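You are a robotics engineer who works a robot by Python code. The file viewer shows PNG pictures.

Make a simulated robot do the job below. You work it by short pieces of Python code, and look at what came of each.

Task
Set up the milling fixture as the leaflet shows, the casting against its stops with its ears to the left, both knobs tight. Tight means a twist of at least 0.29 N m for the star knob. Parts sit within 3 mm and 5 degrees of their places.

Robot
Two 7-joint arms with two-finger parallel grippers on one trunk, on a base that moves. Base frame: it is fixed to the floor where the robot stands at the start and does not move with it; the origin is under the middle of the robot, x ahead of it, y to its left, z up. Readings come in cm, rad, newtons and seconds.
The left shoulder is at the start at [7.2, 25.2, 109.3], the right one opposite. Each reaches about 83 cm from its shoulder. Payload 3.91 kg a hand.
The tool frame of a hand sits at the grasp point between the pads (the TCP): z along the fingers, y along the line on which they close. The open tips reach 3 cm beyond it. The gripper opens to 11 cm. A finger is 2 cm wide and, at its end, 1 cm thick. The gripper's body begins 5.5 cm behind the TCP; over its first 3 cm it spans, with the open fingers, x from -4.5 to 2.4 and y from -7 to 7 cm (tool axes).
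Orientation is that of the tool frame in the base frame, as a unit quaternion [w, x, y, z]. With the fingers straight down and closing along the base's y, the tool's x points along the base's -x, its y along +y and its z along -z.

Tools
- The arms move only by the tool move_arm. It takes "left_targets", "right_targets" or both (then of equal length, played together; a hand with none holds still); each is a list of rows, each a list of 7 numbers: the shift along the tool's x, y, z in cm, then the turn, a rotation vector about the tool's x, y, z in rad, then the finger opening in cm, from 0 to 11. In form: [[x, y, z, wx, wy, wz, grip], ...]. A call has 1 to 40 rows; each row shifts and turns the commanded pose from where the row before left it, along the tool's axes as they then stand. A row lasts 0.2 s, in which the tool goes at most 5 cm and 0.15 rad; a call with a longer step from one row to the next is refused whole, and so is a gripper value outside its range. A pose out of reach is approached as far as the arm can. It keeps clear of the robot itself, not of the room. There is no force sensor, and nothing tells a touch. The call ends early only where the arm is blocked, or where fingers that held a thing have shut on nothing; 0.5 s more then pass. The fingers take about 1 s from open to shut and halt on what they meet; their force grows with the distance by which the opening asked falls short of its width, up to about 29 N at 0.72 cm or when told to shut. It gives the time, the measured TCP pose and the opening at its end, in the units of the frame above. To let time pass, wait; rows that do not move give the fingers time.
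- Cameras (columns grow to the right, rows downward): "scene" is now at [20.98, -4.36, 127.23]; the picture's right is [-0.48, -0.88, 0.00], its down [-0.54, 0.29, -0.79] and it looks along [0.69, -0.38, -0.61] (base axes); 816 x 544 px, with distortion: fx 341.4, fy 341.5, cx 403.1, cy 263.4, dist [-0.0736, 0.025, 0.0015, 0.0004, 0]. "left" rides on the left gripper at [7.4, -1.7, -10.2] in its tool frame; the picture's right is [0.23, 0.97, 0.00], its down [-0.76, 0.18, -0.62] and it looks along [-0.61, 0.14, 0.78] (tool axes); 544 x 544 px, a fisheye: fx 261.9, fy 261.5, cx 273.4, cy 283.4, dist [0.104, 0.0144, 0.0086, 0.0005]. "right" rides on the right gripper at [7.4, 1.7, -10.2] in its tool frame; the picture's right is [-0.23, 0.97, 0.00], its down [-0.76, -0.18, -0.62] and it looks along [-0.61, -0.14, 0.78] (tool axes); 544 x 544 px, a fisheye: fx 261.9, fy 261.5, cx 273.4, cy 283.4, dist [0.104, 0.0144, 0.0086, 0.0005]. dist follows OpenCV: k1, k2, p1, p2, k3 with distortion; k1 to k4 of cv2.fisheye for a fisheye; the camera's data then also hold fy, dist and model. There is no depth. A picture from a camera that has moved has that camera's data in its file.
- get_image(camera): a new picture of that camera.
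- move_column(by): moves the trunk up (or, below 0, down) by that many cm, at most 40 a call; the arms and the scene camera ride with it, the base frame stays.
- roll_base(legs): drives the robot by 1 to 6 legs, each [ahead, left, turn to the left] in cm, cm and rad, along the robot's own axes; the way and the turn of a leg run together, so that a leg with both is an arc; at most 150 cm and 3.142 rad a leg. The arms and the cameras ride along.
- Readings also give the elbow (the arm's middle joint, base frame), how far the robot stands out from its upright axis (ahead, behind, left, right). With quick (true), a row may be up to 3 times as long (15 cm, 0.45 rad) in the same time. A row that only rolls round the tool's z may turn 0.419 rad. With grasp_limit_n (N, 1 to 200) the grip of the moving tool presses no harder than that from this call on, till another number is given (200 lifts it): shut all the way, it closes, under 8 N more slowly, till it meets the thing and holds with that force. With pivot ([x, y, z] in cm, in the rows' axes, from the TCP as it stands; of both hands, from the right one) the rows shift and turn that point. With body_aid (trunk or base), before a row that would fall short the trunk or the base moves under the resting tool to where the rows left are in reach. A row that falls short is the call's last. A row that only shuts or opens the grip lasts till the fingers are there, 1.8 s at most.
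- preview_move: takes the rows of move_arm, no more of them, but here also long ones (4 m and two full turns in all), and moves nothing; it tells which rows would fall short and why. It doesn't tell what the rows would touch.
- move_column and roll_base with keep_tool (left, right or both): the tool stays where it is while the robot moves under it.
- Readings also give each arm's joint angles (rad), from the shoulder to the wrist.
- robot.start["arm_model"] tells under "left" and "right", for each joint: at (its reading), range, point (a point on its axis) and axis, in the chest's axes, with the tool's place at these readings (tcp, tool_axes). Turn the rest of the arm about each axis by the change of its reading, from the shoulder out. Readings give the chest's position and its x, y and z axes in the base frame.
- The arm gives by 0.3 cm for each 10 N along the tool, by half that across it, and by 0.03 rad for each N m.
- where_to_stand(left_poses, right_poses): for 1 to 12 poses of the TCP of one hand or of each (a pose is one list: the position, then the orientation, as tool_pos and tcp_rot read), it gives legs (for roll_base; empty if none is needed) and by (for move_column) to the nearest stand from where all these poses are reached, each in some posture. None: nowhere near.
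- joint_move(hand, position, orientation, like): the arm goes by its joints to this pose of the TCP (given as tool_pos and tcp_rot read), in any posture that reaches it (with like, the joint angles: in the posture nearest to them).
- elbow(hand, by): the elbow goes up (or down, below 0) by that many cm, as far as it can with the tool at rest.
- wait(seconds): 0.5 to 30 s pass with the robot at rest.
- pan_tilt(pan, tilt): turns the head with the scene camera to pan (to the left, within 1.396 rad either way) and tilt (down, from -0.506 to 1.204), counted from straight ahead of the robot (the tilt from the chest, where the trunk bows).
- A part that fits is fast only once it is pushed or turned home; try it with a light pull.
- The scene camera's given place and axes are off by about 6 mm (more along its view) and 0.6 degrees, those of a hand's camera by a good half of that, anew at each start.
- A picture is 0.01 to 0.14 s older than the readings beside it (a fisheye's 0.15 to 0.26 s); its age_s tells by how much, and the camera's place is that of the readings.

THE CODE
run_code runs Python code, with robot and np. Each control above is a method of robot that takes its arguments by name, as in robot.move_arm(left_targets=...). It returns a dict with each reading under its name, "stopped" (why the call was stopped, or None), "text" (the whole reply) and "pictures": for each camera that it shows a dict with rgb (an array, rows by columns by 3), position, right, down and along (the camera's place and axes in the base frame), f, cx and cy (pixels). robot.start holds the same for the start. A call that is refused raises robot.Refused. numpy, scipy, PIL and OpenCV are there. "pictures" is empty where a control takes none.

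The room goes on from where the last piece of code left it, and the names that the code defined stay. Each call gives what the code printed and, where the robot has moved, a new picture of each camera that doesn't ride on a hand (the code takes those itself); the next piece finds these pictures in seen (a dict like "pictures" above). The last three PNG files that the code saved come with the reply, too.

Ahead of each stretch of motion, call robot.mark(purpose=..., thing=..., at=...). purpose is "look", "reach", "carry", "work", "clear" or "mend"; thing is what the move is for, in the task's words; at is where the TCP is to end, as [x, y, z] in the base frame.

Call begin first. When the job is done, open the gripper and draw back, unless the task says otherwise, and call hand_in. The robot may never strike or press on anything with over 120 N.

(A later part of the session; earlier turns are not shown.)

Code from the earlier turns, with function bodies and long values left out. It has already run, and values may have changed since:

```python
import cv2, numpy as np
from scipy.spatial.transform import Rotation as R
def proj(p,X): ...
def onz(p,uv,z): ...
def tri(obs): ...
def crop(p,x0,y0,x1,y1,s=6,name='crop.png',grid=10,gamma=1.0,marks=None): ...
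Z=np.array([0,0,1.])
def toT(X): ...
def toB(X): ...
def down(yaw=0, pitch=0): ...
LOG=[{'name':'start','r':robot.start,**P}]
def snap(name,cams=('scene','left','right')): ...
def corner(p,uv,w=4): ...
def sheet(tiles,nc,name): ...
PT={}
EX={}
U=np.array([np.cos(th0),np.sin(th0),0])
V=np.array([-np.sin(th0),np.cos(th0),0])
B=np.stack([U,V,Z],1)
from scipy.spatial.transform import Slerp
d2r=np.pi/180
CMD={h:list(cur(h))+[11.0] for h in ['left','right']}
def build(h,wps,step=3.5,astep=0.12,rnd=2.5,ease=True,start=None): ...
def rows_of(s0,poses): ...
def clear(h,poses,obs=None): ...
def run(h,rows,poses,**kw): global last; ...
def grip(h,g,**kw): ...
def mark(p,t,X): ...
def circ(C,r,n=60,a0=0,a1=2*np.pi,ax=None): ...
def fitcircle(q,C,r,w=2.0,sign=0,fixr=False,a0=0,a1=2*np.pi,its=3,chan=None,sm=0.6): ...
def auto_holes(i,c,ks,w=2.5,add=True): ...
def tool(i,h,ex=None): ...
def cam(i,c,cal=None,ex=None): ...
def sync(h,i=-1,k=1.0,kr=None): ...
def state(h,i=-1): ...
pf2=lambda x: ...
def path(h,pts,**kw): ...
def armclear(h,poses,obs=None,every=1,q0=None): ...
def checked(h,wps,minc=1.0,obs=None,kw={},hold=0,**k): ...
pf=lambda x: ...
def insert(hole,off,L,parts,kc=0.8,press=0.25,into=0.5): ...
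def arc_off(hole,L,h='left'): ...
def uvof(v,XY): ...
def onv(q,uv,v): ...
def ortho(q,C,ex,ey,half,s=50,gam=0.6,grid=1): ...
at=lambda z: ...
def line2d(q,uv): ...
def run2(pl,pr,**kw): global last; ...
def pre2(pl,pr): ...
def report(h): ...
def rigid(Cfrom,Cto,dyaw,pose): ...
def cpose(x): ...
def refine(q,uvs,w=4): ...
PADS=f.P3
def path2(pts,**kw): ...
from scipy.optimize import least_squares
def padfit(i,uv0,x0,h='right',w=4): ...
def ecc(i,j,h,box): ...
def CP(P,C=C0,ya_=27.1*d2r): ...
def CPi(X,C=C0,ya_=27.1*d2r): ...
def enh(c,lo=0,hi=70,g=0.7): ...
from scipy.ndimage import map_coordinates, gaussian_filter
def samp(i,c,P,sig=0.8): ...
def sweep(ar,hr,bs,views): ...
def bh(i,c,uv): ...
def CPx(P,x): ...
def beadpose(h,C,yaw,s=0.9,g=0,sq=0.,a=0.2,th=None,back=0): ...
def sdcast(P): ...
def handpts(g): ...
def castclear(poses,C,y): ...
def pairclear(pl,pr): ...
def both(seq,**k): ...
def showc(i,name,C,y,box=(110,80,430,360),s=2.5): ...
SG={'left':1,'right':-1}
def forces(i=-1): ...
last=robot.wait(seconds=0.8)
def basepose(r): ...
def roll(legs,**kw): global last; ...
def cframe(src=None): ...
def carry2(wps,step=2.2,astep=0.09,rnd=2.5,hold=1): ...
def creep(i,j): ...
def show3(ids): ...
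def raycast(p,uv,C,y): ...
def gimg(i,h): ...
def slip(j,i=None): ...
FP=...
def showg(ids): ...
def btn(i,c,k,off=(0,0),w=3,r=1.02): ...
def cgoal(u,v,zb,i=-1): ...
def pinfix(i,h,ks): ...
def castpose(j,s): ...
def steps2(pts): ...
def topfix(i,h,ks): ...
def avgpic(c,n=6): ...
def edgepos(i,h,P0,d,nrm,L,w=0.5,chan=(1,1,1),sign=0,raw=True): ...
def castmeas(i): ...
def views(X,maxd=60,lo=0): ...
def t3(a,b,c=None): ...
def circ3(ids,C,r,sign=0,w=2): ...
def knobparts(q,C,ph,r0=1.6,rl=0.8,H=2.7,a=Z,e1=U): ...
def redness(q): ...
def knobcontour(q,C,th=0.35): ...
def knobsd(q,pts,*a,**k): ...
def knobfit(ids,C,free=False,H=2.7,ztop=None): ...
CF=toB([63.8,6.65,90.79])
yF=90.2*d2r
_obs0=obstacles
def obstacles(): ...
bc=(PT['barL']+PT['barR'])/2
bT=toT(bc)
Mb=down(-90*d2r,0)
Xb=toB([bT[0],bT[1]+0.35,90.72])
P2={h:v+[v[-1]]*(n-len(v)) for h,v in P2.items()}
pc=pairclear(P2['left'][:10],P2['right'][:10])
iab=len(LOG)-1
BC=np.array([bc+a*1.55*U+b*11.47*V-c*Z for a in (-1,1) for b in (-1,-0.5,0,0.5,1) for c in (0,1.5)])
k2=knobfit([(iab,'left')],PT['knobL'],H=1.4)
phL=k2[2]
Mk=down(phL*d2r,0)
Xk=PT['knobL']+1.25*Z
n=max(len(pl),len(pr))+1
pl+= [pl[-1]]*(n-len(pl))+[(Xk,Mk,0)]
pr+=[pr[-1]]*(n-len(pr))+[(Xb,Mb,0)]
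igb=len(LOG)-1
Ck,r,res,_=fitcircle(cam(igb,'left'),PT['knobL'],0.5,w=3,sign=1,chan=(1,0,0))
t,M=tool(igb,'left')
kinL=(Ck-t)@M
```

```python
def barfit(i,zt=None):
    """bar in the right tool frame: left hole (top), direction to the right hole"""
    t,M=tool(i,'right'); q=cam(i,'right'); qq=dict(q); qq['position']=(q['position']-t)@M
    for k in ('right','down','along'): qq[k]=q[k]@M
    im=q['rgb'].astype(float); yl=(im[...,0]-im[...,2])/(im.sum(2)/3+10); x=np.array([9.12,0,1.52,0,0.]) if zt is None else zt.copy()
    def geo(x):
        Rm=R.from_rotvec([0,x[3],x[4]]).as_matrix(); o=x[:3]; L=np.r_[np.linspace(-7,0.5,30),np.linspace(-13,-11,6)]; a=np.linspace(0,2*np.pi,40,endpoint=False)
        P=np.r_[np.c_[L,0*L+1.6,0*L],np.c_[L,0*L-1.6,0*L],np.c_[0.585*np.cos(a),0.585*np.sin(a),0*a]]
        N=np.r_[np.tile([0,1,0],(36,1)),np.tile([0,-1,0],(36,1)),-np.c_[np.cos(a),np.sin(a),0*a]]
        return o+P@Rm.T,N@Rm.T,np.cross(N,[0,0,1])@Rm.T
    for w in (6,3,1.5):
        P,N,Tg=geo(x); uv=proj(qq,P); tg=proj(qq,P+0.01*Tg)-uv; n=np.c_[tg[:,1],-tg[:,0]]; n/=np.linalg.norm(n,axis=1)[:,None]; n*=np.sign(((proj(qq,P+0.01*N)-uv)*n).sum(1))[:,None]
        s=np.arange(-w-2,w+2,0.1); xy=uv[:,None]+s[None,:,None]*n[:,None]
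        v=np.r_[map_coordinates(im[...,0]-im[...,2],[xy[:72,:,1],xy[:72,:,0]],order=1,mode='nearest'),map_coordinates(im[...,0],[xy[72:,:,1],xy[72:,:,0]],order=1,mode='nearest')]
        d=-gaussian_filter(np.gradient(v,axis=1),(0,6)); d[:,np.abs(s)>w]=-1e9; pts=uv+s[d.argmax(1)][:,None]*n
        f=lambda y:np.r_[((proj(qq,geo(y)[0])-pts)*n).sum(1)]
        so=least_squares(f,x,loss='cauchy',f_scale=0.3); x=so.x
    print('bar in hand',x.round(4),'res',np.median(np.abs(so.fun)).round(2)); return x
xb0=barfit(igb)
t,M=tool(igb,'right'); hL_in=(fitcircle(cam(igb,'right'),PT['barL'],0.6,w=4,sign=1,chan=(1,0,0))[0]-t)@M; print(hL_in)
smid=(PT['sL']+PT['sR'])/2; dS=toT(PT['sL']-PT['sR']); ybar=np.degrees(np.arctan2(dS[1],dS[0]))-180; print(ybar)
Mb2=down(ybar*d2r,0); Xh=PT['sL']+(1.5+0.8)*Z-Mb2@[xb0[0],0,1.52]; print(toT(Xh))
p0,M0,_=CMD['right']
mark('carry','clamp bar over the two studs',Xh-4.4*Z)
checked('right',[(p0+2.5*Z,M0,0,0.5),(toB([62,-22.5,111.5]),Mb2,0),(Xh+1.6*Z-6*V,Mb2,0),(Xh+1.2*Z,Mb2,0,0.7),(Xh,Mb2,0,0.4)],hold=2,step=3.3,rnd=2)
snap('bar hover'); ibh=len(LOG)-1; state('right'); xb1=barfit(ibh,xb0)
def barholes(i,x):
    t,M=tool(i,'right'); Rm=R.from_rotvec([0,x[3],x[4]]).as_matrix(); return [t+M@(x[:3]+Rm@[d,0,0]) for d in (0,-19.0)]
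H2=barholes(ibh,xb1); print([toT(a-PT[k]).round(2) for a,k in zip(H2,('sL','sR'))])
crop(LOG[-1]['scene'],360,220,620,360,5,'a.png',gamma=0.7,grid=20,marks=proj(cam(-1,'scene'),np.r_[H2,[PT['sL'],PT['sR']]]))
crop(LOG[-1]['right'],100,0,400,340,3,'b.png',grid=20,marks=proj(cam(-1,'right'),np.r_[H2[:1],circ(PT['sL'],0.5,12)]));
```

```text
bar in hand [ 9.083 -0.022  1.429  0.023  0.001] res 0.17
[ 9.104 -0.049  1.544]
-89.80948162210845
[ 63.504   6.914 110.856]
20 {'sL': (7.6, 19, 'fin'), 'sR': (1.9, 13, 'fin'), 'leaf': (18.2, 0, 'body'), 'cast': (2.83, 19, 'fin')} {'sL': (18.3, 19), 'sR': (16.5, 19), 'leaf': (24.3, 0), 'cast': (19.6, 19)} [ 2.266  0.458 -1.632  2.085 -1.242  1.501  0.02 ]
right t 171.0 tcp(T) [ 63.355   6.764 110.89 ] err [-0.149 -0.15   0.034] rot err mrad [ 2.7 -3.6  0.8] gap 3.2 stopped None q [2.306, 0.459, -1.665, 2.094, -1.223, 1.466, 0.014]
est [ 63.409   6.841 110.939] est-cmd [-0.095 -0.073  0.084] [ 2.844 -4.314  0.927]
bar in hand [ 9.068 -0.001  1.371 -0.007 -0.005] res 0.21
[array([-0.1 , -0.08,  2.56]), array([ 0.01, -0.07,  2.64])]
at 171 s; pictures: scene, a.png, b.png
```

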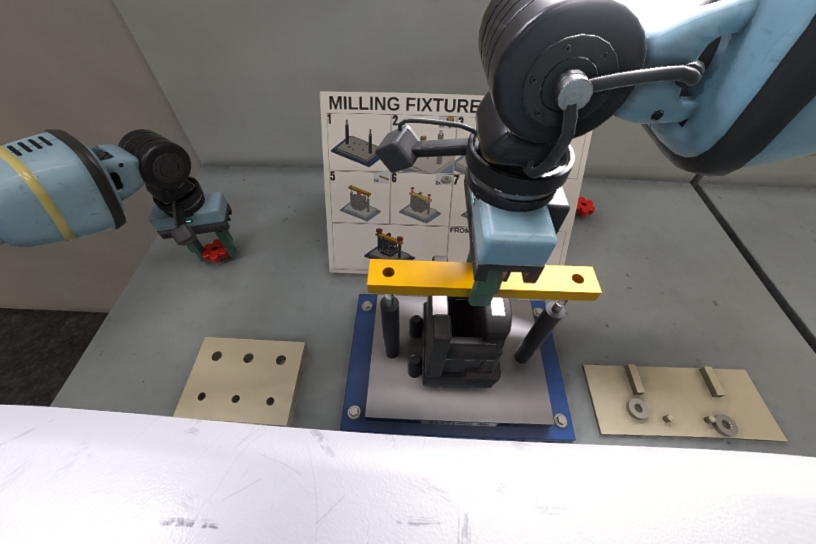

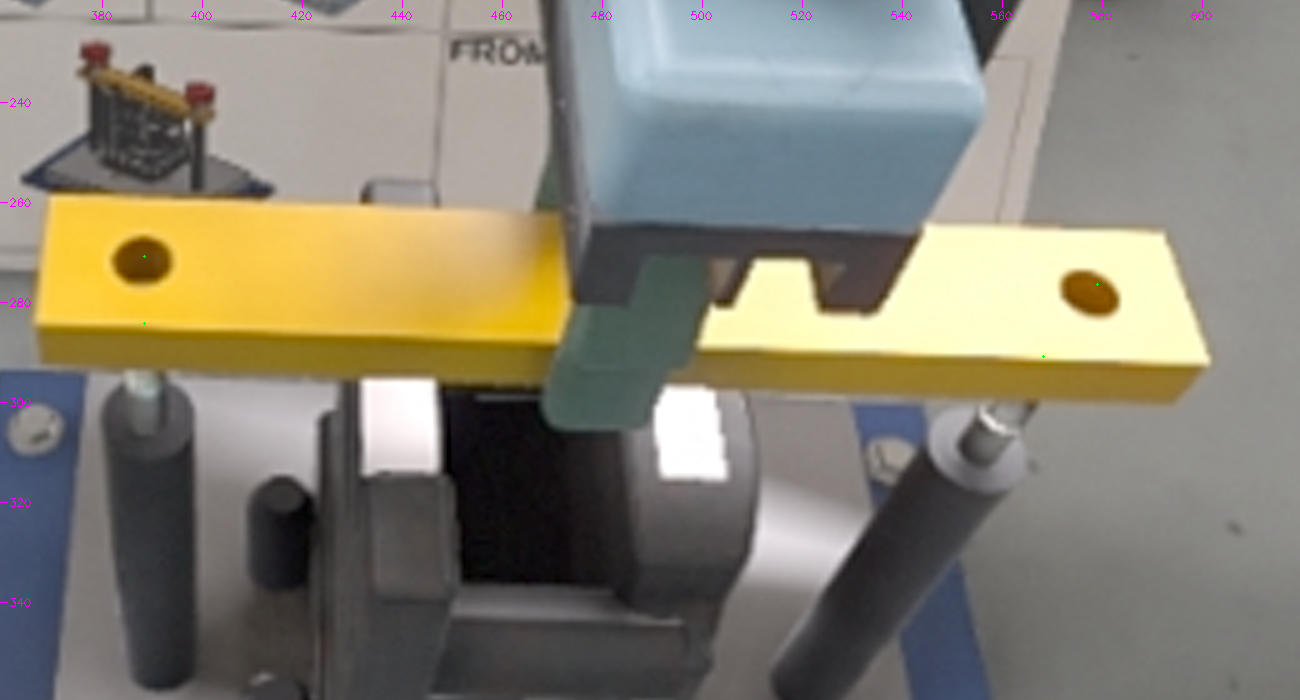

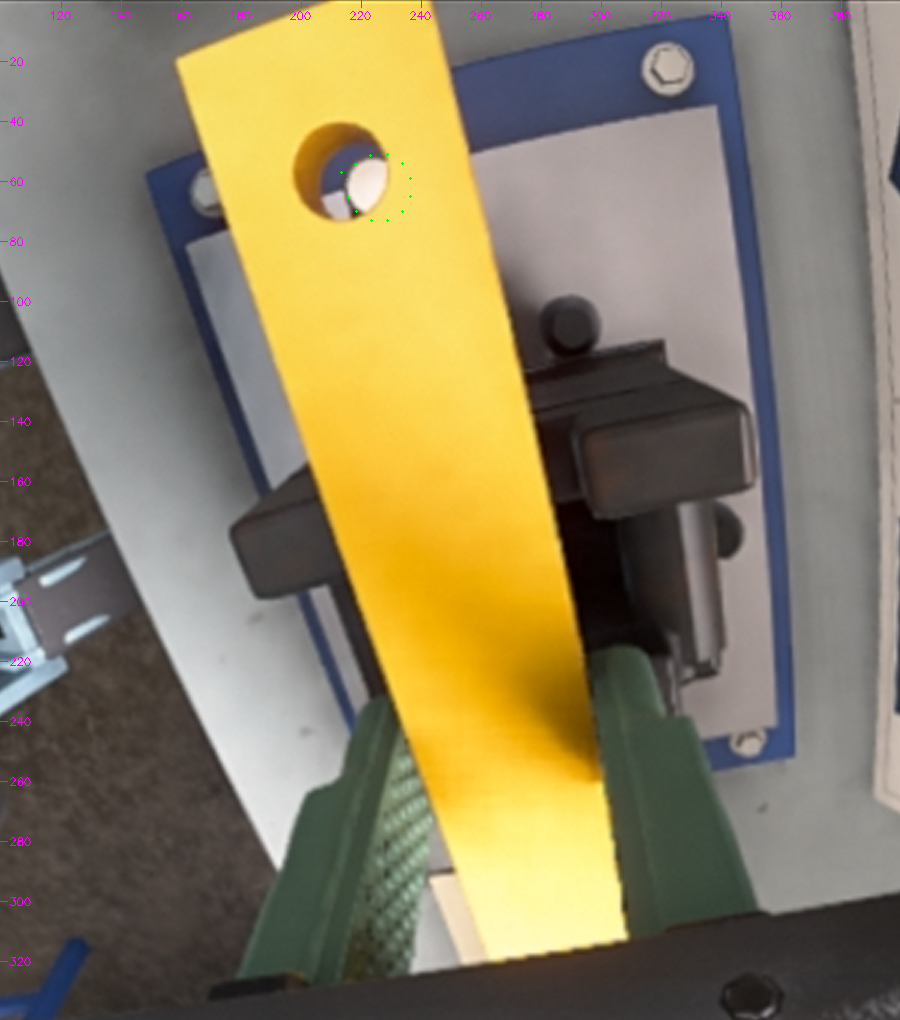

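```python
def scfix(i,ref=None):
    """align scene picture i to the reference picture on fixed things (small rotation + shift)"""
    ref=igb if ref is None else ref; i=i%len(LOG); q0=cam(ref,'scene'); P=[];uv=[]
    a=cv2.cvtColor(np.ascontiguousarray(LOG[ref]['scene']['rgb']),cv2.COLOR_RGB2GRAY).astype(np.float32); b=cv2.cvtColor(np.ascontiguousarray(LOG[i]['scene']['rgb']),cv2.COLOR_RGB2GRAY).astype(np.float32)
    for (u,v),z in [((353,412),88),((561,421),88),((366,416),89.4),((552,424),89.4),((216,356),88.4),((281,360),88.4),((201,397),88.4),((270,402),88.4),((391,353),89.4),((522,358),89.4),((415,368),91),((602,433),86.4),((330,270),86.5),((561,279),86.5)]:
        X=onz(q0,(u,v),z); g=proj(cam(i,'scene',None,np.zeros(6)),X); W=np.array([[1,0,g[0]-8],[0,1,g[1]-8]],np.float32)
        try: cc,W=cv2.findTransformECC(a[v-8:v+9,u-8:u+9],b,W,cv2.MOTION_TRANSLATION,(3,100,1e-5),None,1)
        except cv2.error: continue
        if cc>0.93: P.append(X); uv.append(W[:,2]+8)
    f=lambda y:np.r_[((proj(cam(i,'scene',None,y-1),P)-uv)/0.15).ravel(),(y-1)/([0.08]*3+[0.0015]*3)]
    so=least_squares(f,np.ones(6),loss='soft_l1'); EX[(i,'scene')]=so.x-1; print('scfix',len(P),(so.x-1).round(4),np.median(np.abs(so.fun)).round(2))
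STUD=[[(0,0.42),(-0.1,0.5),(-2.5,0.5)],[(-4.0,1.1),(-17.6,1.1)]]
for k in ('sL','sR'):
    for i in (iab,igb):
        C,r,res,_=fitcircle(cam(i,'scene'),np.r_[PT[k][:2],103.0],1.1,w=2.5,a0=0.9,a1=2*np.pi-0.9,fixr=True); print(k,i,'post top',toT(C),res)
    print(k,'post top tri',circ3([(igb,'scene'),(67,'scene'),(46,'scene')],np.r_[PT[k][:2],103.0],1.1)[0]@B)
def barscene(i):
    scfix(i); q=cam(i,'scene'); H=barholes(i,xb1); C=[fitcircle(q,a-0.15*Z,0.585,w=3,sign=1,chan=(1,0,0))[0] for a in H]
    t,M=tool(i,'right'); hl=t+M@hL_in
    uv=[proj(q,c) for c in C]; print(' tri left hole',toT(tri([(q,uv[0]),(cam(i,'right'),proj(cam(i,'right'),H[0]))])[0]-PT['sL']).round(2),'in-hand',toT(hl-PT['sL']).round(2))
    for dz in (-0.1,0,0.1):
        A=onz(q,uv[0],hl[2]+dz); zs=np.arange(-1,1,0.01)+hl[2]; Bs=np.array([onz(q,uv[1],z) for z in zs]); Bb=Bs[np.abs(np.linalg.norm(Bs-A,axis=1)-19.01).argmin()]
        print(' dz',dz,toT(A-PT['sL']).round(2),toT(Bb-PT['sR']).round(2))
barscene(ibh)
q=cam(ibh,'right'); print(toT(fitcircle(q,PT['sL'],0.42,w=3,a0=1.4,a1=4.3,sign=-1)[0]-PT['sL']),fitcircle(q,PT['sL'],0.42,w=3,a0=1.4,a1=4.3,sign=-1)[1:3])
sheet([ortho(q,PT['sL'],-V,U,1.5,s=150,gam=1),ortho(q,PT['sL']+0.85*Z,-V,U,1.5,s=150,gam=1),ortho(q,PT['sL']+2.35*Z,-V,U,1.5,s=150,gam=1)]+[ortho(cam(i,'scene'),PT[k],-V,U,1.5,s=150,gam=2) for i,k in ((igb,'sL'),(igb,'sR'),(67,'sR'))],3,'a.png')
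```

```text
sL 74 post top [ 63.552  16.024 103.   ] 0.10764743575633817
sL 75 post top [ 63.556  16.029 103.   ] 0.10746207024317589
sL post top tri [ 63.453  16.021 103.181]
sR 74 post top [ 63.583  -3.059 103.   ] 0.10869467833417988
sR 75 post top [ 63.592  -3.061 103.   ] 0.11614504985010954
sR post top tri [ 63.426  -2.943 103.259]
scfix 13 [-0.005  0.009 -0.001 -0.    -0.     0.   ] 0.24
 tri left hole [-0.12 -0.06  2.41] in-hand [-0.15 -0.05  2.39]
 dz -0.1 [-0.03 -0.05  2.29] [ 0.   -0.05  2.32]
 dz 0 [-0.11 -0.06  2.39] [ 0.01 -0.05  2.31]
 dz 0.1 [-0.18 -0.07  2.49] [ 0.02 -0.06  2.3 ]
[-0.074  0.04   0.   ] (np.float64(0.40104311525842506), 0.08353039608462673)
at 171 s; pictures: a.png
```

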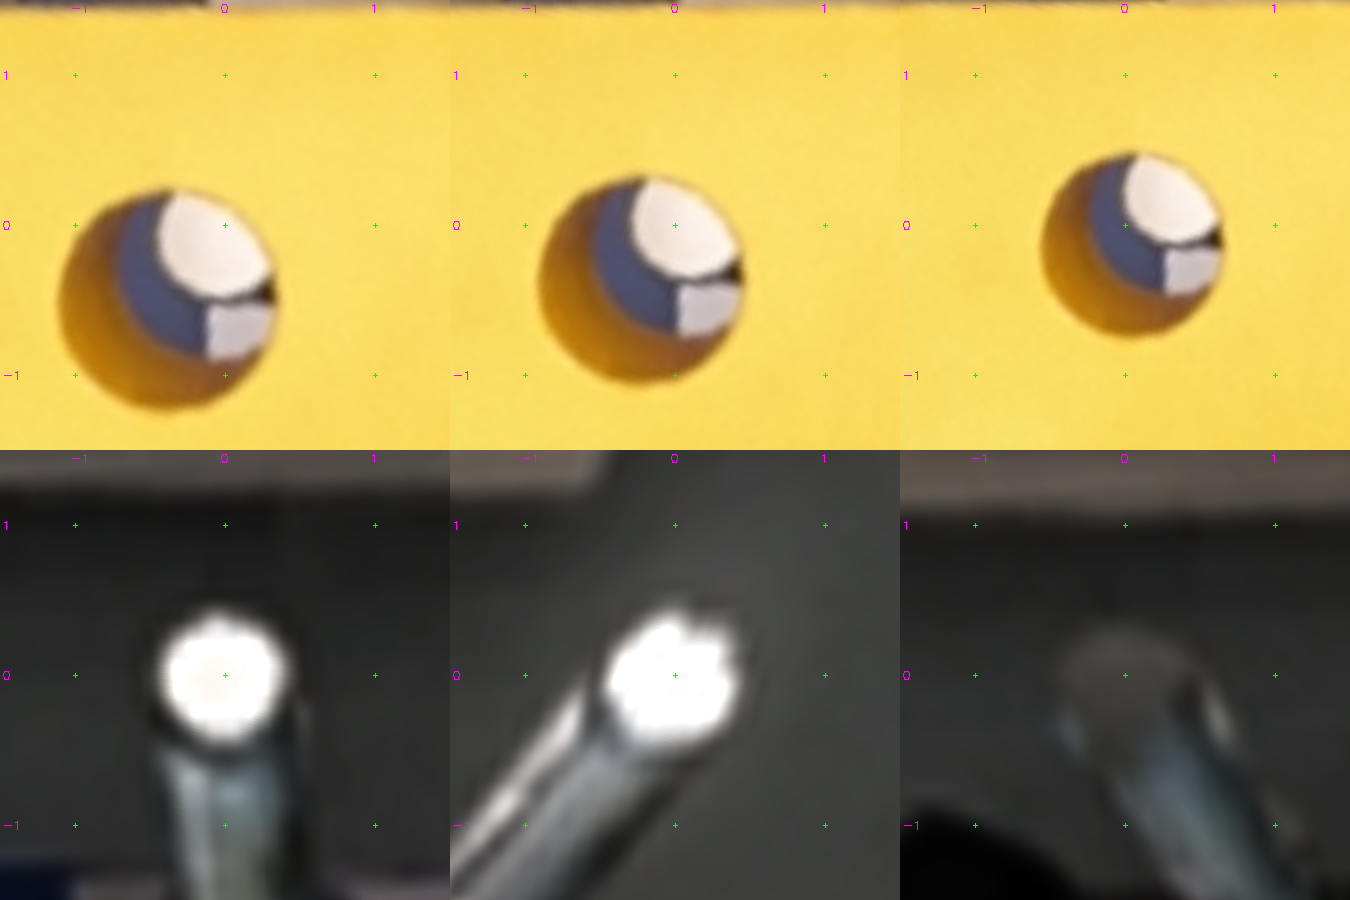

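```python
p0,M0,_=CMD['right']; M1=R.from_euler('z',-0.003).as_matrix()@M0
poses=[(p0+toB([0.035,0.05,z]),M1,0) for z in (-0.25,-0.6,-0.9,-1.2,-1.5,-1.5)]
run('right',rows_of(CMD['right'],poses),poses)
snap('bar mouth',('scene','right')); ibm=len(LOG)-1; t,M=state('right'); barscene(ibm)
q=cam(ibm,'right'); S,r,res,_=fitcircle(q,PT['sL'],0.4,w=4,sign=-1); print('stud-hole',toT(S-t-M@hL_in),r,res)
crop(LOG[-1]['scene'],360,220,620,360,5,'a.png',gamma=0.7,grid=20)
crop(LOG[-1]['right'],100,0,400,340,3,'b.png',grid=20);
```

```text
right t 172.3 tcp(T) [ 63.498   6.873 109.4  ] err [-0.041 -0.091  0.044] rot err mrad [ 2.7 -3.6  3.8] gap 3.2 stopped None q [2.281, 0.459, -1.686, 2.108, -1.26, 1.447, 0.024]
est [ 63.439   6.844 109.449] est-cmd [-0.099 -0.12   0.093] [ 2.145 -3.427  3.66 ]
scfix 13 [ 0.005  0.011  0.009 -0.     0.    -0.   ] 0.23
 tri left hole [-0.1  -0.07  0.89] in-hand [-0.11 -0.05  0.89]
 dz -0.1 [-0.03 -0.08  0.79] [ 0.02 -0.08  0.82]
 dz 0 [-0.1  -0.08  0.89] [ 0.02 -0.08  0.81]
 dz 0.1 [-0.17 -0.09  0.99] [ 0.03 -0.09  0.8 ]
stud-hole [ 0.04   0.092 -0.889] 0.4024807936354314 0.0787640380564868
at 172 s; pictures: scene, a.png, b.png
```

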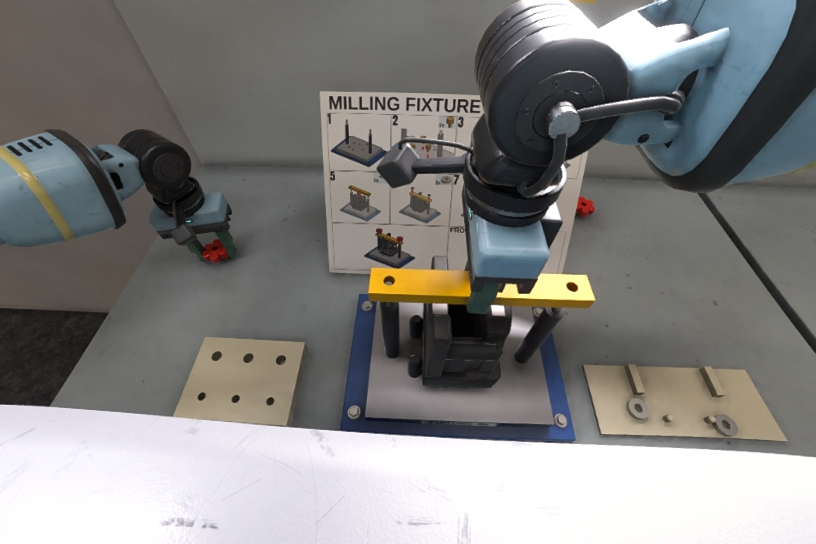

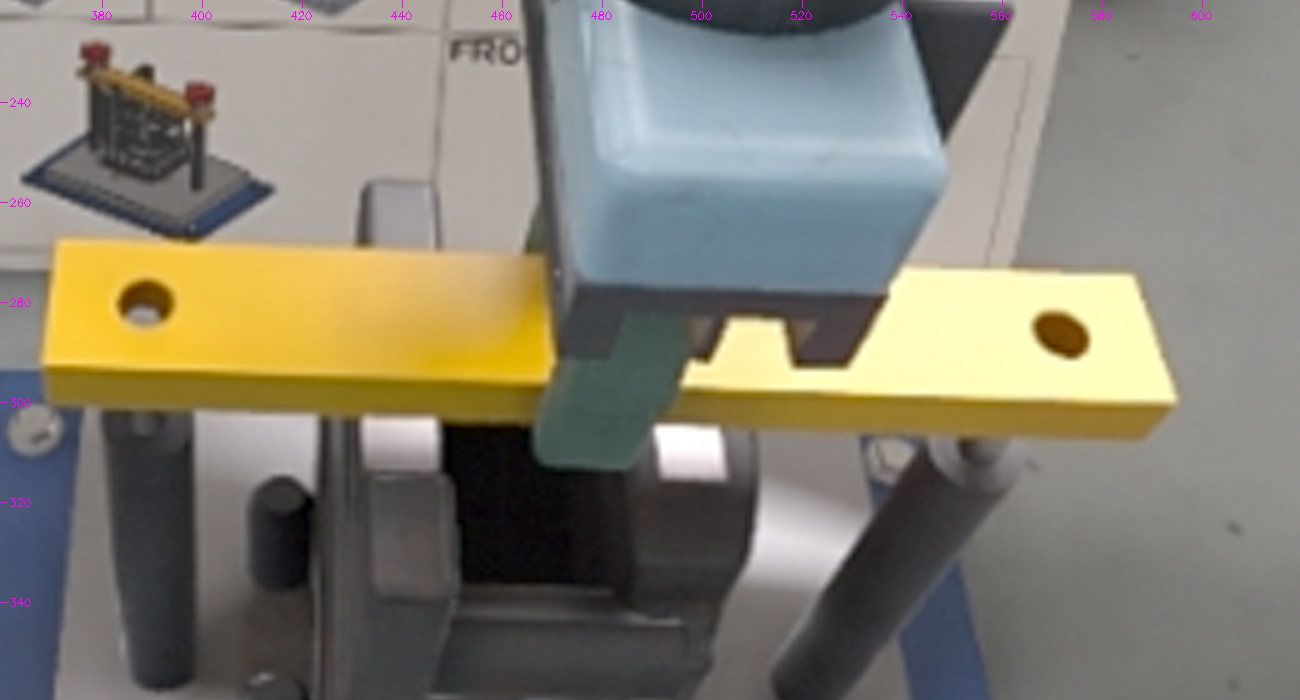

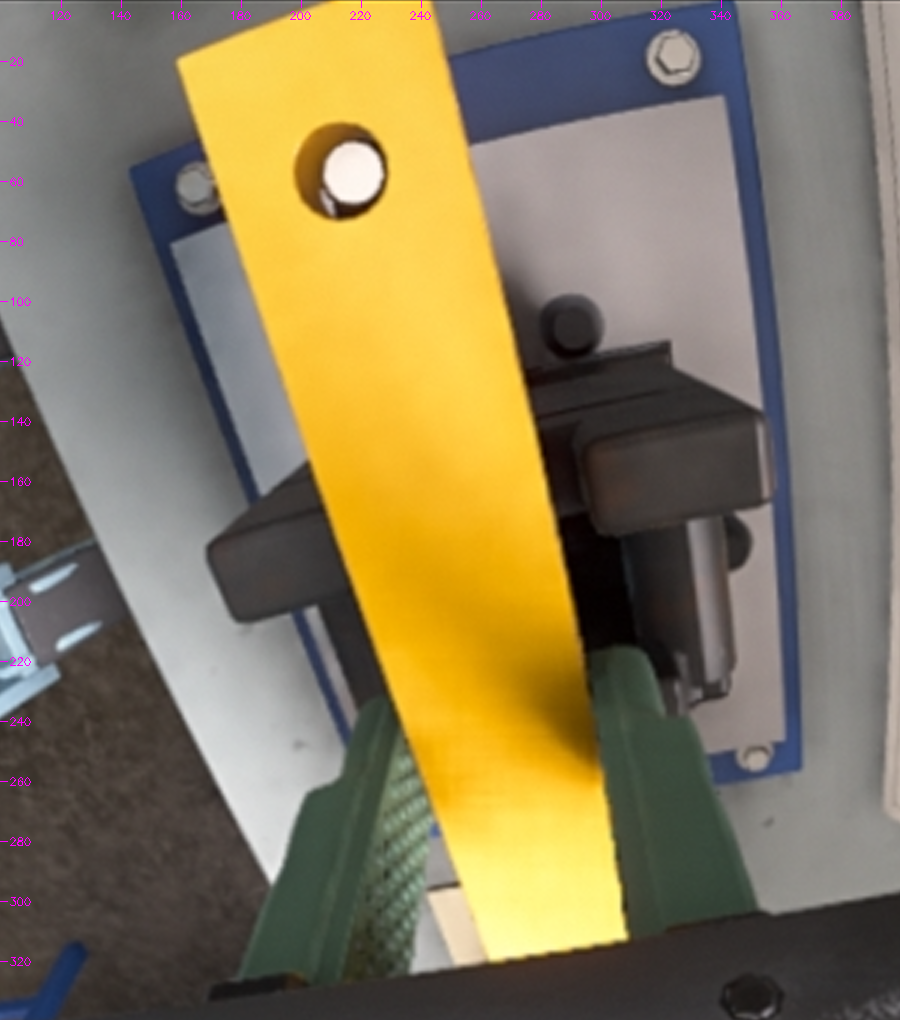

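```python
path('right',[(0.01,0.04,z) for z in (-0.4,-1.1,-1.8,-2.4,-2.8,-3.05,-3.05,-3.05)])
snap('bar home',('scene','right')); ibs=len(LOG)-1; t,M=state('right'); print('bar top',(t+M@hL_in)[2])
crop(LOG[-1]['scene'],360,240,620,400,5,'a.png',gamma=0.7,grid=20)
crop(LOG[-1]['right'],100,0,400,340,3,'b.png',grid=20);
# washer geometry from the close views
WS=lambda r,H:[[(0,r),(-H,r)]]
for k,ids in (('wL',[(iab,'right'),(igb,'right'),(ibs,'scene'),(58,'scene')]),('wR',[(ibs,'scene'),(58,'scene'),(68,'scene')])):
    C,r,res=circ3(ids,PT[k],0.6,sign=1); print(k,toT(C),r,res)
sheet([ortho(cam(i,c),PT['wL'],-V,U,3,s=80,gam=1) for i,c in ((iab,'right'),(igb,'right'),(ibs,'scene'))],3,'c.png'); print([toT(cam(i,c)['position']-PT['wL']) for i,c in ((iab,'right'),(igb,'right'),(ibs,'scene'))])
```

```text
right t 174.0 tcp(T) [ 63.575   6.92  106.38 ] err [ 0.027 -0.084  0.074] rot err mrad [11.6 -3.5  3.8] gap 3.2 stopped None q [2.243, 0.452, -1.74, 2.124, -1.326, 1.389, 0.04]
est [ 63.56    6.943 106.421] est-cmd [ 0.011 -0.061  0.115] [10.92  -2.363  3.465]
bar top 104.97688974806289
wL [ 57.077 -19.551  87.377] 0.6293977797588786 [0.019, 0.062, 0.054, 0.024]
wR [ 55.271 -31.395  87.295] 0.6120978369559679 [0.006, 0.007, 0.01]
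[array([ 5.989, -0.19 , 17.76 ]), array([ 5.718, -0.335, 13.74 ]), array([-13.49 ,  33.191,  49.602])]
at 174 s; pictures: scene, a.png, b.png, c.png
```

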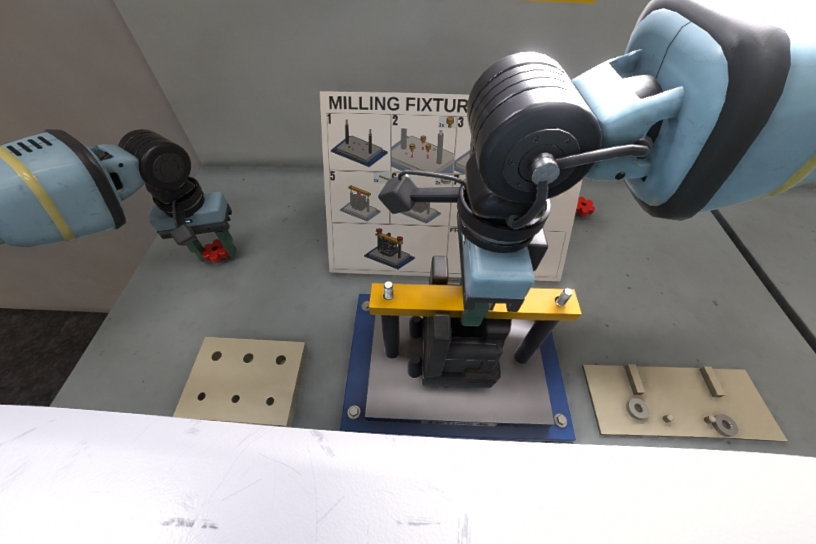

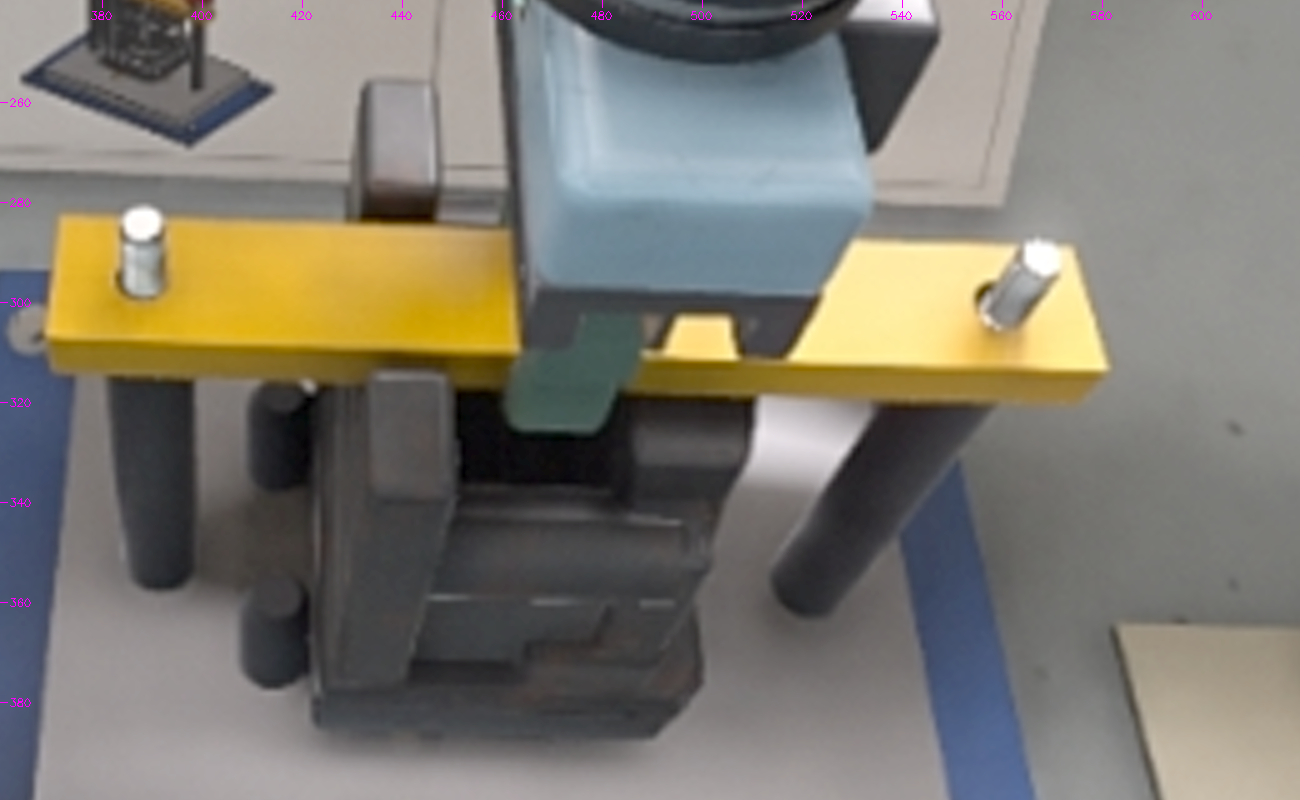

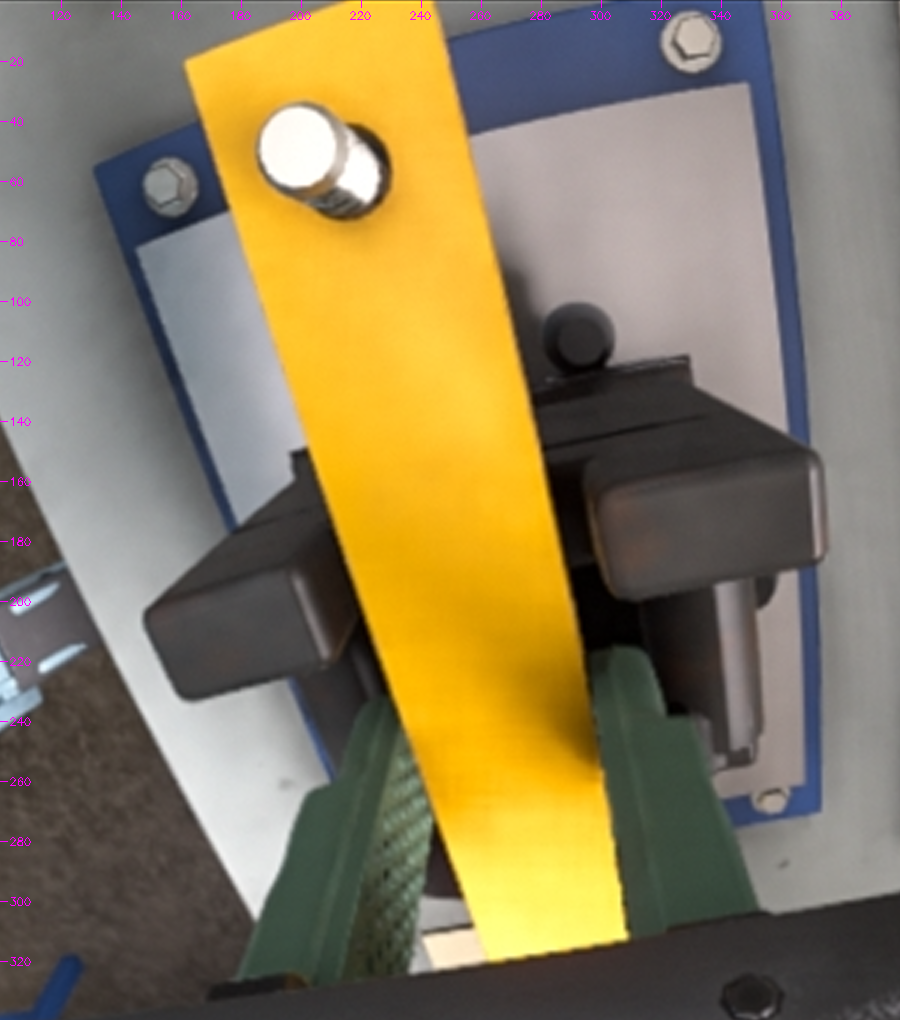

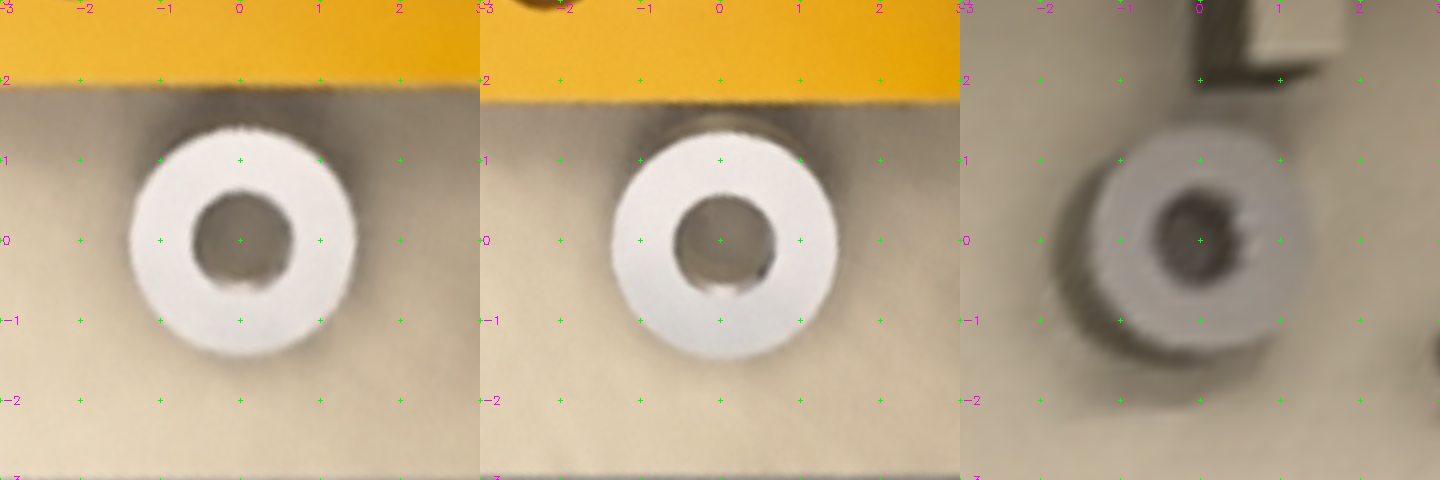

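```python
PT['wL']=toB([57.08,-19.55,87.33]); PT['wR']=toB([55.27,-31.39,87.31])
p0,M0,_=CMD['right']; Mw=down(-92*d2r,0); Xw=np.r_[PT['wR'][:2],89.88]
mark('clear','clamp bar',p0); grip('right',4.2)
mark('reach','first washer',Xw)
checked('right',[(p0+5.8*Z,M0,4.2,0.8),(toB([61.5,-8,112.5]),M0,4.2),(Xw+6*Z,Mw,4.0),(Xw+2.6*Z,Mw,4.0,0.7)],minc=0.3,hold=2,step=3.8,rnd=2)
snap('above wR',('scene','right')); iw1=len(LOG)-1; state('right')
Cw,r,res,_=fitcircle(cam(-1,'right'),PT['wR'],1.41,w=3,sign=0); print(toT(Cw),r,res)
crop(LOG[-1]['scene'],360,240,620,400,5,'a.png',gamma=0.7,grid=20)
crop(LOG[-1]['right'],150,130,400,330,4,'b.png',grid=20,marks=proj(cam(-1,'right'),circ(Cw,r,16)));
```

```text
right t 174.6 tcp(T) [ 63.477   6.983 106.24 ] err [-0.072 -0.021 -0.066] rot err mrad [ 2.7 -3.6 -5.1] gap 4.16 stopped None q [2.243, 0.447, -1.744, 2.122, -1.328, 1.393, 0.049]
17 {'sL': (7.06, 0, 'fin'), 'sR': (2.12, 4, 'fin'), 'leaf': (18.09, 0, 'fin'), 'cast': (1.23, 0, 'fin')} {'sL': (14.7, 0), 'sR': (13.7, 0), 'leaf': (26.4, 0), 'cast': (15.7, 0)} [ 2.061  1.773 -2.025  2.306 -1.802  1.367 -0.984]
right t 178.5 tcp(T) [ 55.088 -31.312  92.36 ] err [-0.182  0.078 -0.12 ] rot err mrad [-4.5 -4.4  1.5] gap 4.16 stopped None q [2.042, 1.775, -2.007, 2.309, -1.803, 1.363, -0.979]
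est [ 55.179 -31.402  92.338] est-cmd [-0.091 -0.012 -0.142] [-2.89  -3.557 -1.306]
[ 55.204 -31.457  87.31 ] 1.4133513892278393 0.10131355373798917
at 179 s; pictures: scene, a.png, b.png
```

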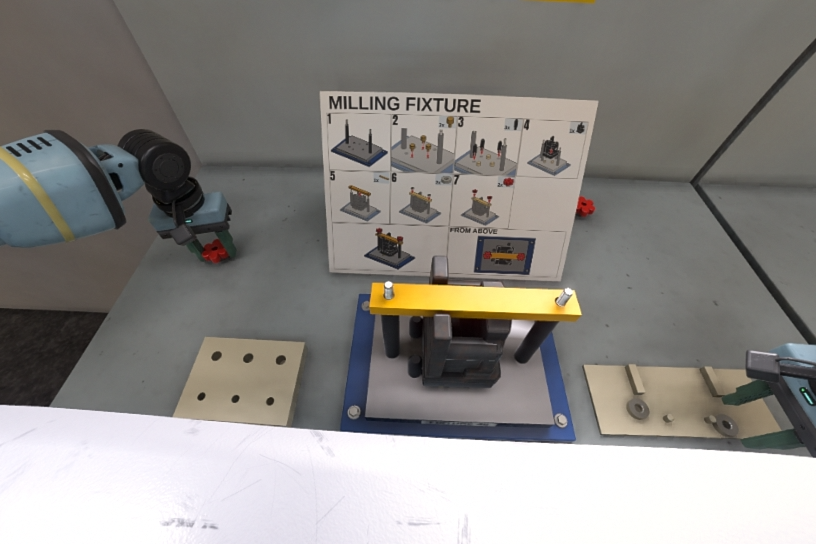

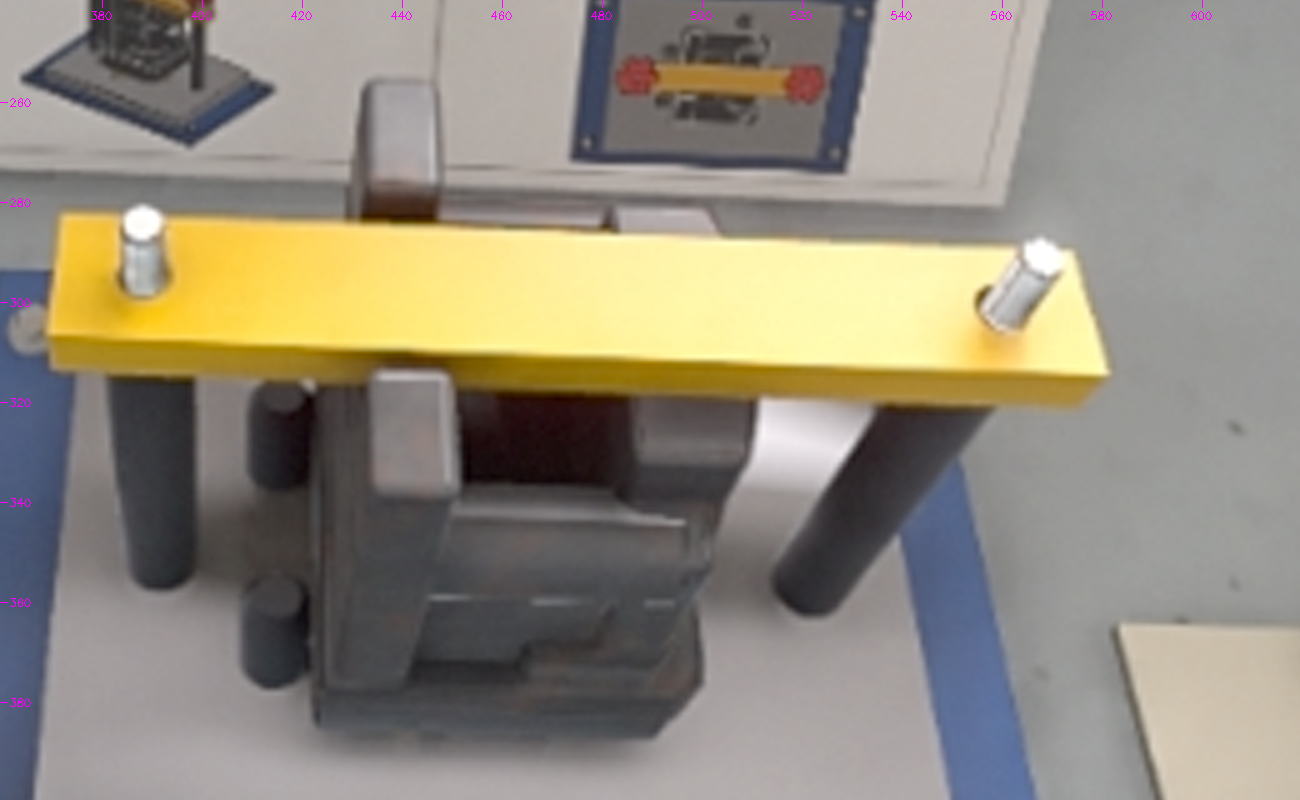

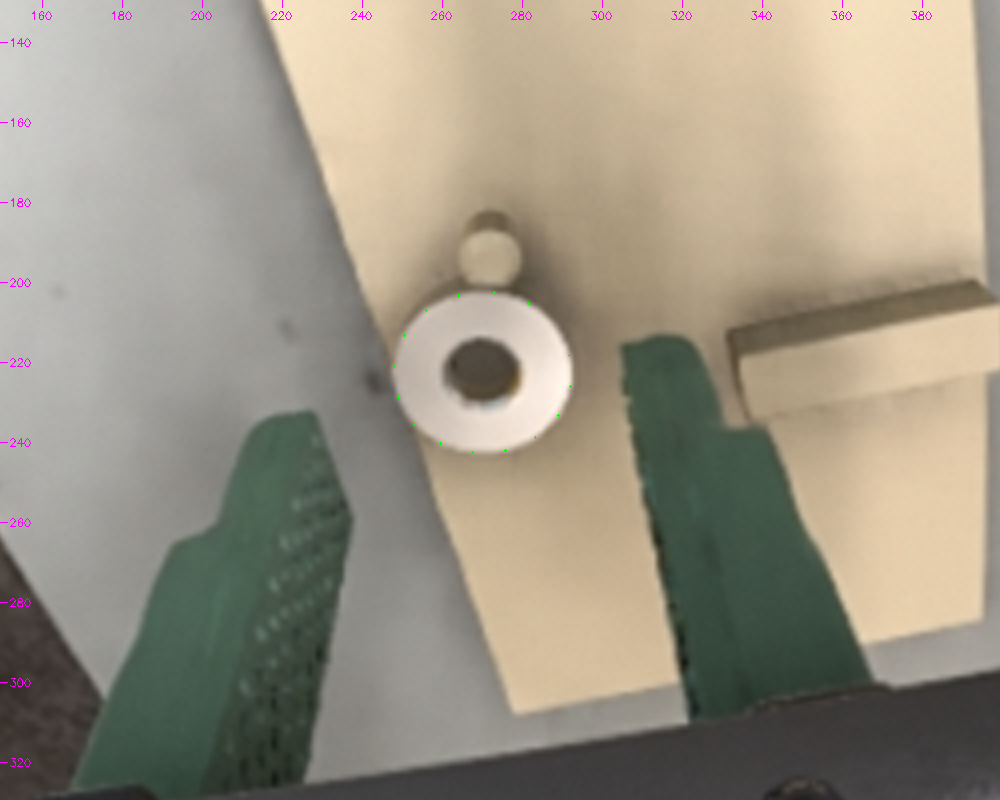

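```python
q=cam(iw1,'right')
Xc_,r_=tri([(q,corner(q,(278,308),3)),(cam(58,'scene'),corner(LOG[58]['scene'],(540,411.5),3))]); print('board',toT(Xc_),r_)
Cs=fitcircle(cam(58,'scene'),PT['wR'],1.41,w=2)[0]; Xw_,r_=tri([(q,proj(q,Cw)),(cam(58,'scene'),proj(cam(58,'scene'),Cs))]); print('washer',toT(Xw_),r_)
zb=float(np.clip(Xc_[2],86.5,86.7))
Xw=np.r_[(0.5*Cw+0.5*PT['wR'])[:2],zb+0.17+3.08]; sync('right',k=0.5)
poses=build('right',[(Xw,Mw,3.7)],step=1.3)[1]; poses+=poses[-1:]*2
run('right',rows_of(CMD['right'],poses),poses); snap('at wR',('right',)); t,M=state('right')
dz=t[2]-Xw[2]
if -0.13<dz<0.18:
    grip('right',0,grasp_limit_n=15); snap('grasp wR',('right',)); t,M=state('right')
    Cw,r,res,_=fitcircle(cam(-1,'right'),PT['wR'],1.41,w=4); w_in=(Cw-t)@M; print(toT(Cw),r,res,w_in)
    if 2.5<last['right_finger_gap']<3:
        mark('carry','first washer onto the left stud',PT['sL']+1.1*Z)
        path('right',[(0,0,z) for z in (0.3,0.9,1.6,2.0,2.0)]); snap('lift wR',('right',))
sheet([crop(LOG[i]['right'],200,180,340,310,3.8,None,grid=20) for i in (-3,-2,-1)],3,'b.png')
```

```text
board [ 53.721 -39.374  86.697] [0.006, 0.006]
washer [ 55.222 -31.369  87.481] [0.011, 0.011]
right t 179.8 tcp(T) [ 55.089 -31.462  90.1  ] err [-0.147 -0.039  0.153] rot err mrad [-4.5 -4.4  1.5] gap 3.87 stopped None q [1.995, 1.751, -2.051, 2.285, -1.852, 1.285, -0.967]
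est [ 55.096 -31.471  90.027] est-cmd [-0.141 -0.047  0.081] [-2.978 -2.827 -0.702]
right t 180.9 tcp(T) [ 55.089 -31.462  90.11 ] err [-0.147 -0.039  0.163] rot err mrad [-4.5 -4.4  1.5] gap 2.66 stopped None q [1.995, 1.751, -2.051, 2.285, -1.852, 1.285, -0.967]
est [ 55.098 -31.473  90.034] est-cmd [-0.138 -0.05   0.087] [-2.989 -2.929 -0.787]
[ 55.083 -31.443  87.31 ] 1.4100181943729149 0.1138878494407759 [ 0.038 -0.024  2.724]
right t 182.0 tcp(T) [ 55.17  -31.337  91.9  ] err [-0.067  0.086 -0.047] rot err mrad [-4.5 -4.4  1.5] gap 2.66 stopped None q [2.012, 1.768, -1.993, 2.302, -1.808, 1.344, -0.979]
at 182 s; pictures: scene, b.png
```

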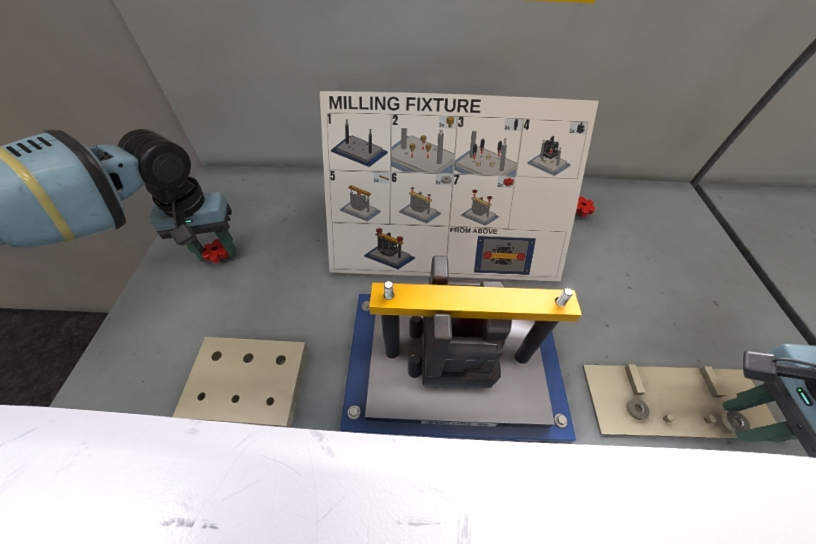

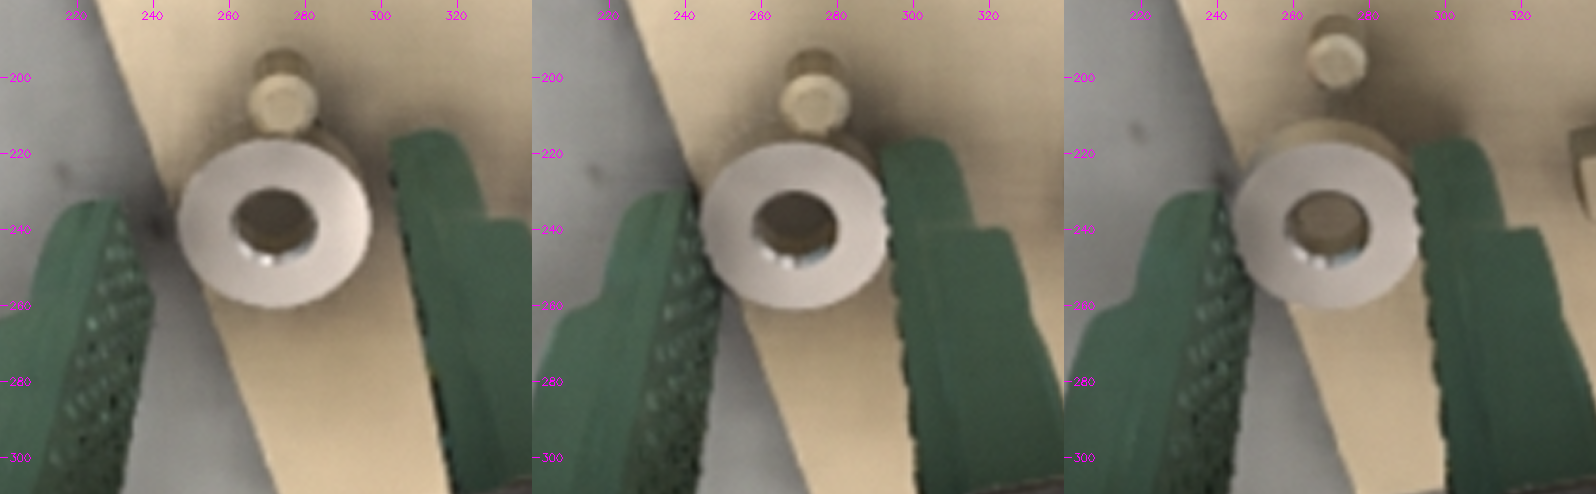

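```python
def wfit(i):
    t,M=tool(i,'right'); q=cam(i,'right'); C,r,res,_=fitcircle(q,t+M@[0.05,0,2.65],1.4,w=4); C=q['position']+(C-q['position'])*1.397/r; x=(C-t)@M; print('washer in hand',x.round(3),round(res,2)); return x
w_in=wfit(-1)
Ms=down(-55*d2r,0); Xs=PT['sL']+(0.6+0.75)*Z-Ms@w_in
p0,M0,_=CMD['right']
checked('right',[(toB([56.5,-24,103]),M0,0),(toB([60,-9,113]),down(-75*d2r,0),0),(Xs+1.7*Z-3*V,Ms,0),(Xs+1.0*Z,Ms,0,0.6),(Xs,Ms,0,0.4)],hold=2,step=3.6,rnd=2)
snap('wR hover',('scene','right')); iwh=len(LOG)-1; t,M=state('right'); w_in=wfit(-1)
def studview(i,h,k,C):
    q=cam(i,h); scfix(i); qs=cam(i,'scene'); P=np.r_[circ(PT[k],0.4,12),circ(PT[k]-2.07*Z,0.5,16)]
    c=proj(qs,PT[k]); a=crop(LOG[i][h],200,165,340,305,5.5,None,grid=20,gamma=1.3,marks=proj(q,np.r_[P,[C]])); b=crop(LOG[i]['scene'],c[0]-35,c[1]-40,c[0]+35,c[1]+30,11,None,grid=20,marks=proj(qs,np.r_[P,[C]])); sheet([a,b],2,'a.png')
studview(iwh,'right','sL',t+M@w_in); print(toT(t+M@w_in-PT['sL']))
```

```text
washer in hand [ 0.108 -0.009  2.599] 0.15
19 {'sL': (0.63, 18, 'fin'), 'sR': (2.65, 10, 'fin'), 'leaf': (20.9, 18, 'fin'), 'cast': (3.58, 18, 'fin')} {'sL': (17.0, 18), 'sR': (16.8, 18), 'leaf': (25.7, 18), 'cast': (17.9, 18)} [ 2.169  0.181 -1.519  1.878 -1.298  1.586 -0.486]
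Traceback (most recent call last):
  File "code123", line 7, in <module>
    checked('right',[(toB([56.5,-24,103]),M0,0),(toB([60,-9,113]),down(-75*d2r,0),0),(Xs+1.7*Z-3*V,Ms,0),(Xs+1.0*Z,Ms,0,0.6),(Xs,Ms,0,0.4)],hold=2,step=3.6,rnd=2)
    ~~~~~~~^^^^^^^^^^^^^^^^^^^^^^^^^^^^^^^^^^^^^^^^^^^^^^^^^^^^^^^^^^^^^^^^^^^^^^^^^^^^^^^^^^^^^^^^^^^^^^^^^^^^^^^^^^^^^^^^^^^^^^^^^^^^^^^^^^^^^^^^^^^^^^^^^^^^^^^
  File "code54", line 5, in checked
    assert min(v[0] for v in c.values())>minc and min(v[0] for v in a.values())>minc
           ^^^^^^^^^^^^^^^^^^^^^^^^^^^^^^^^^^^^^^^^^^^^^^^^^^^^^^^^^^^^^^^^^^^^^^^^^
AssertionError
at 182 s; pictures: none, as the robot has not moved
```

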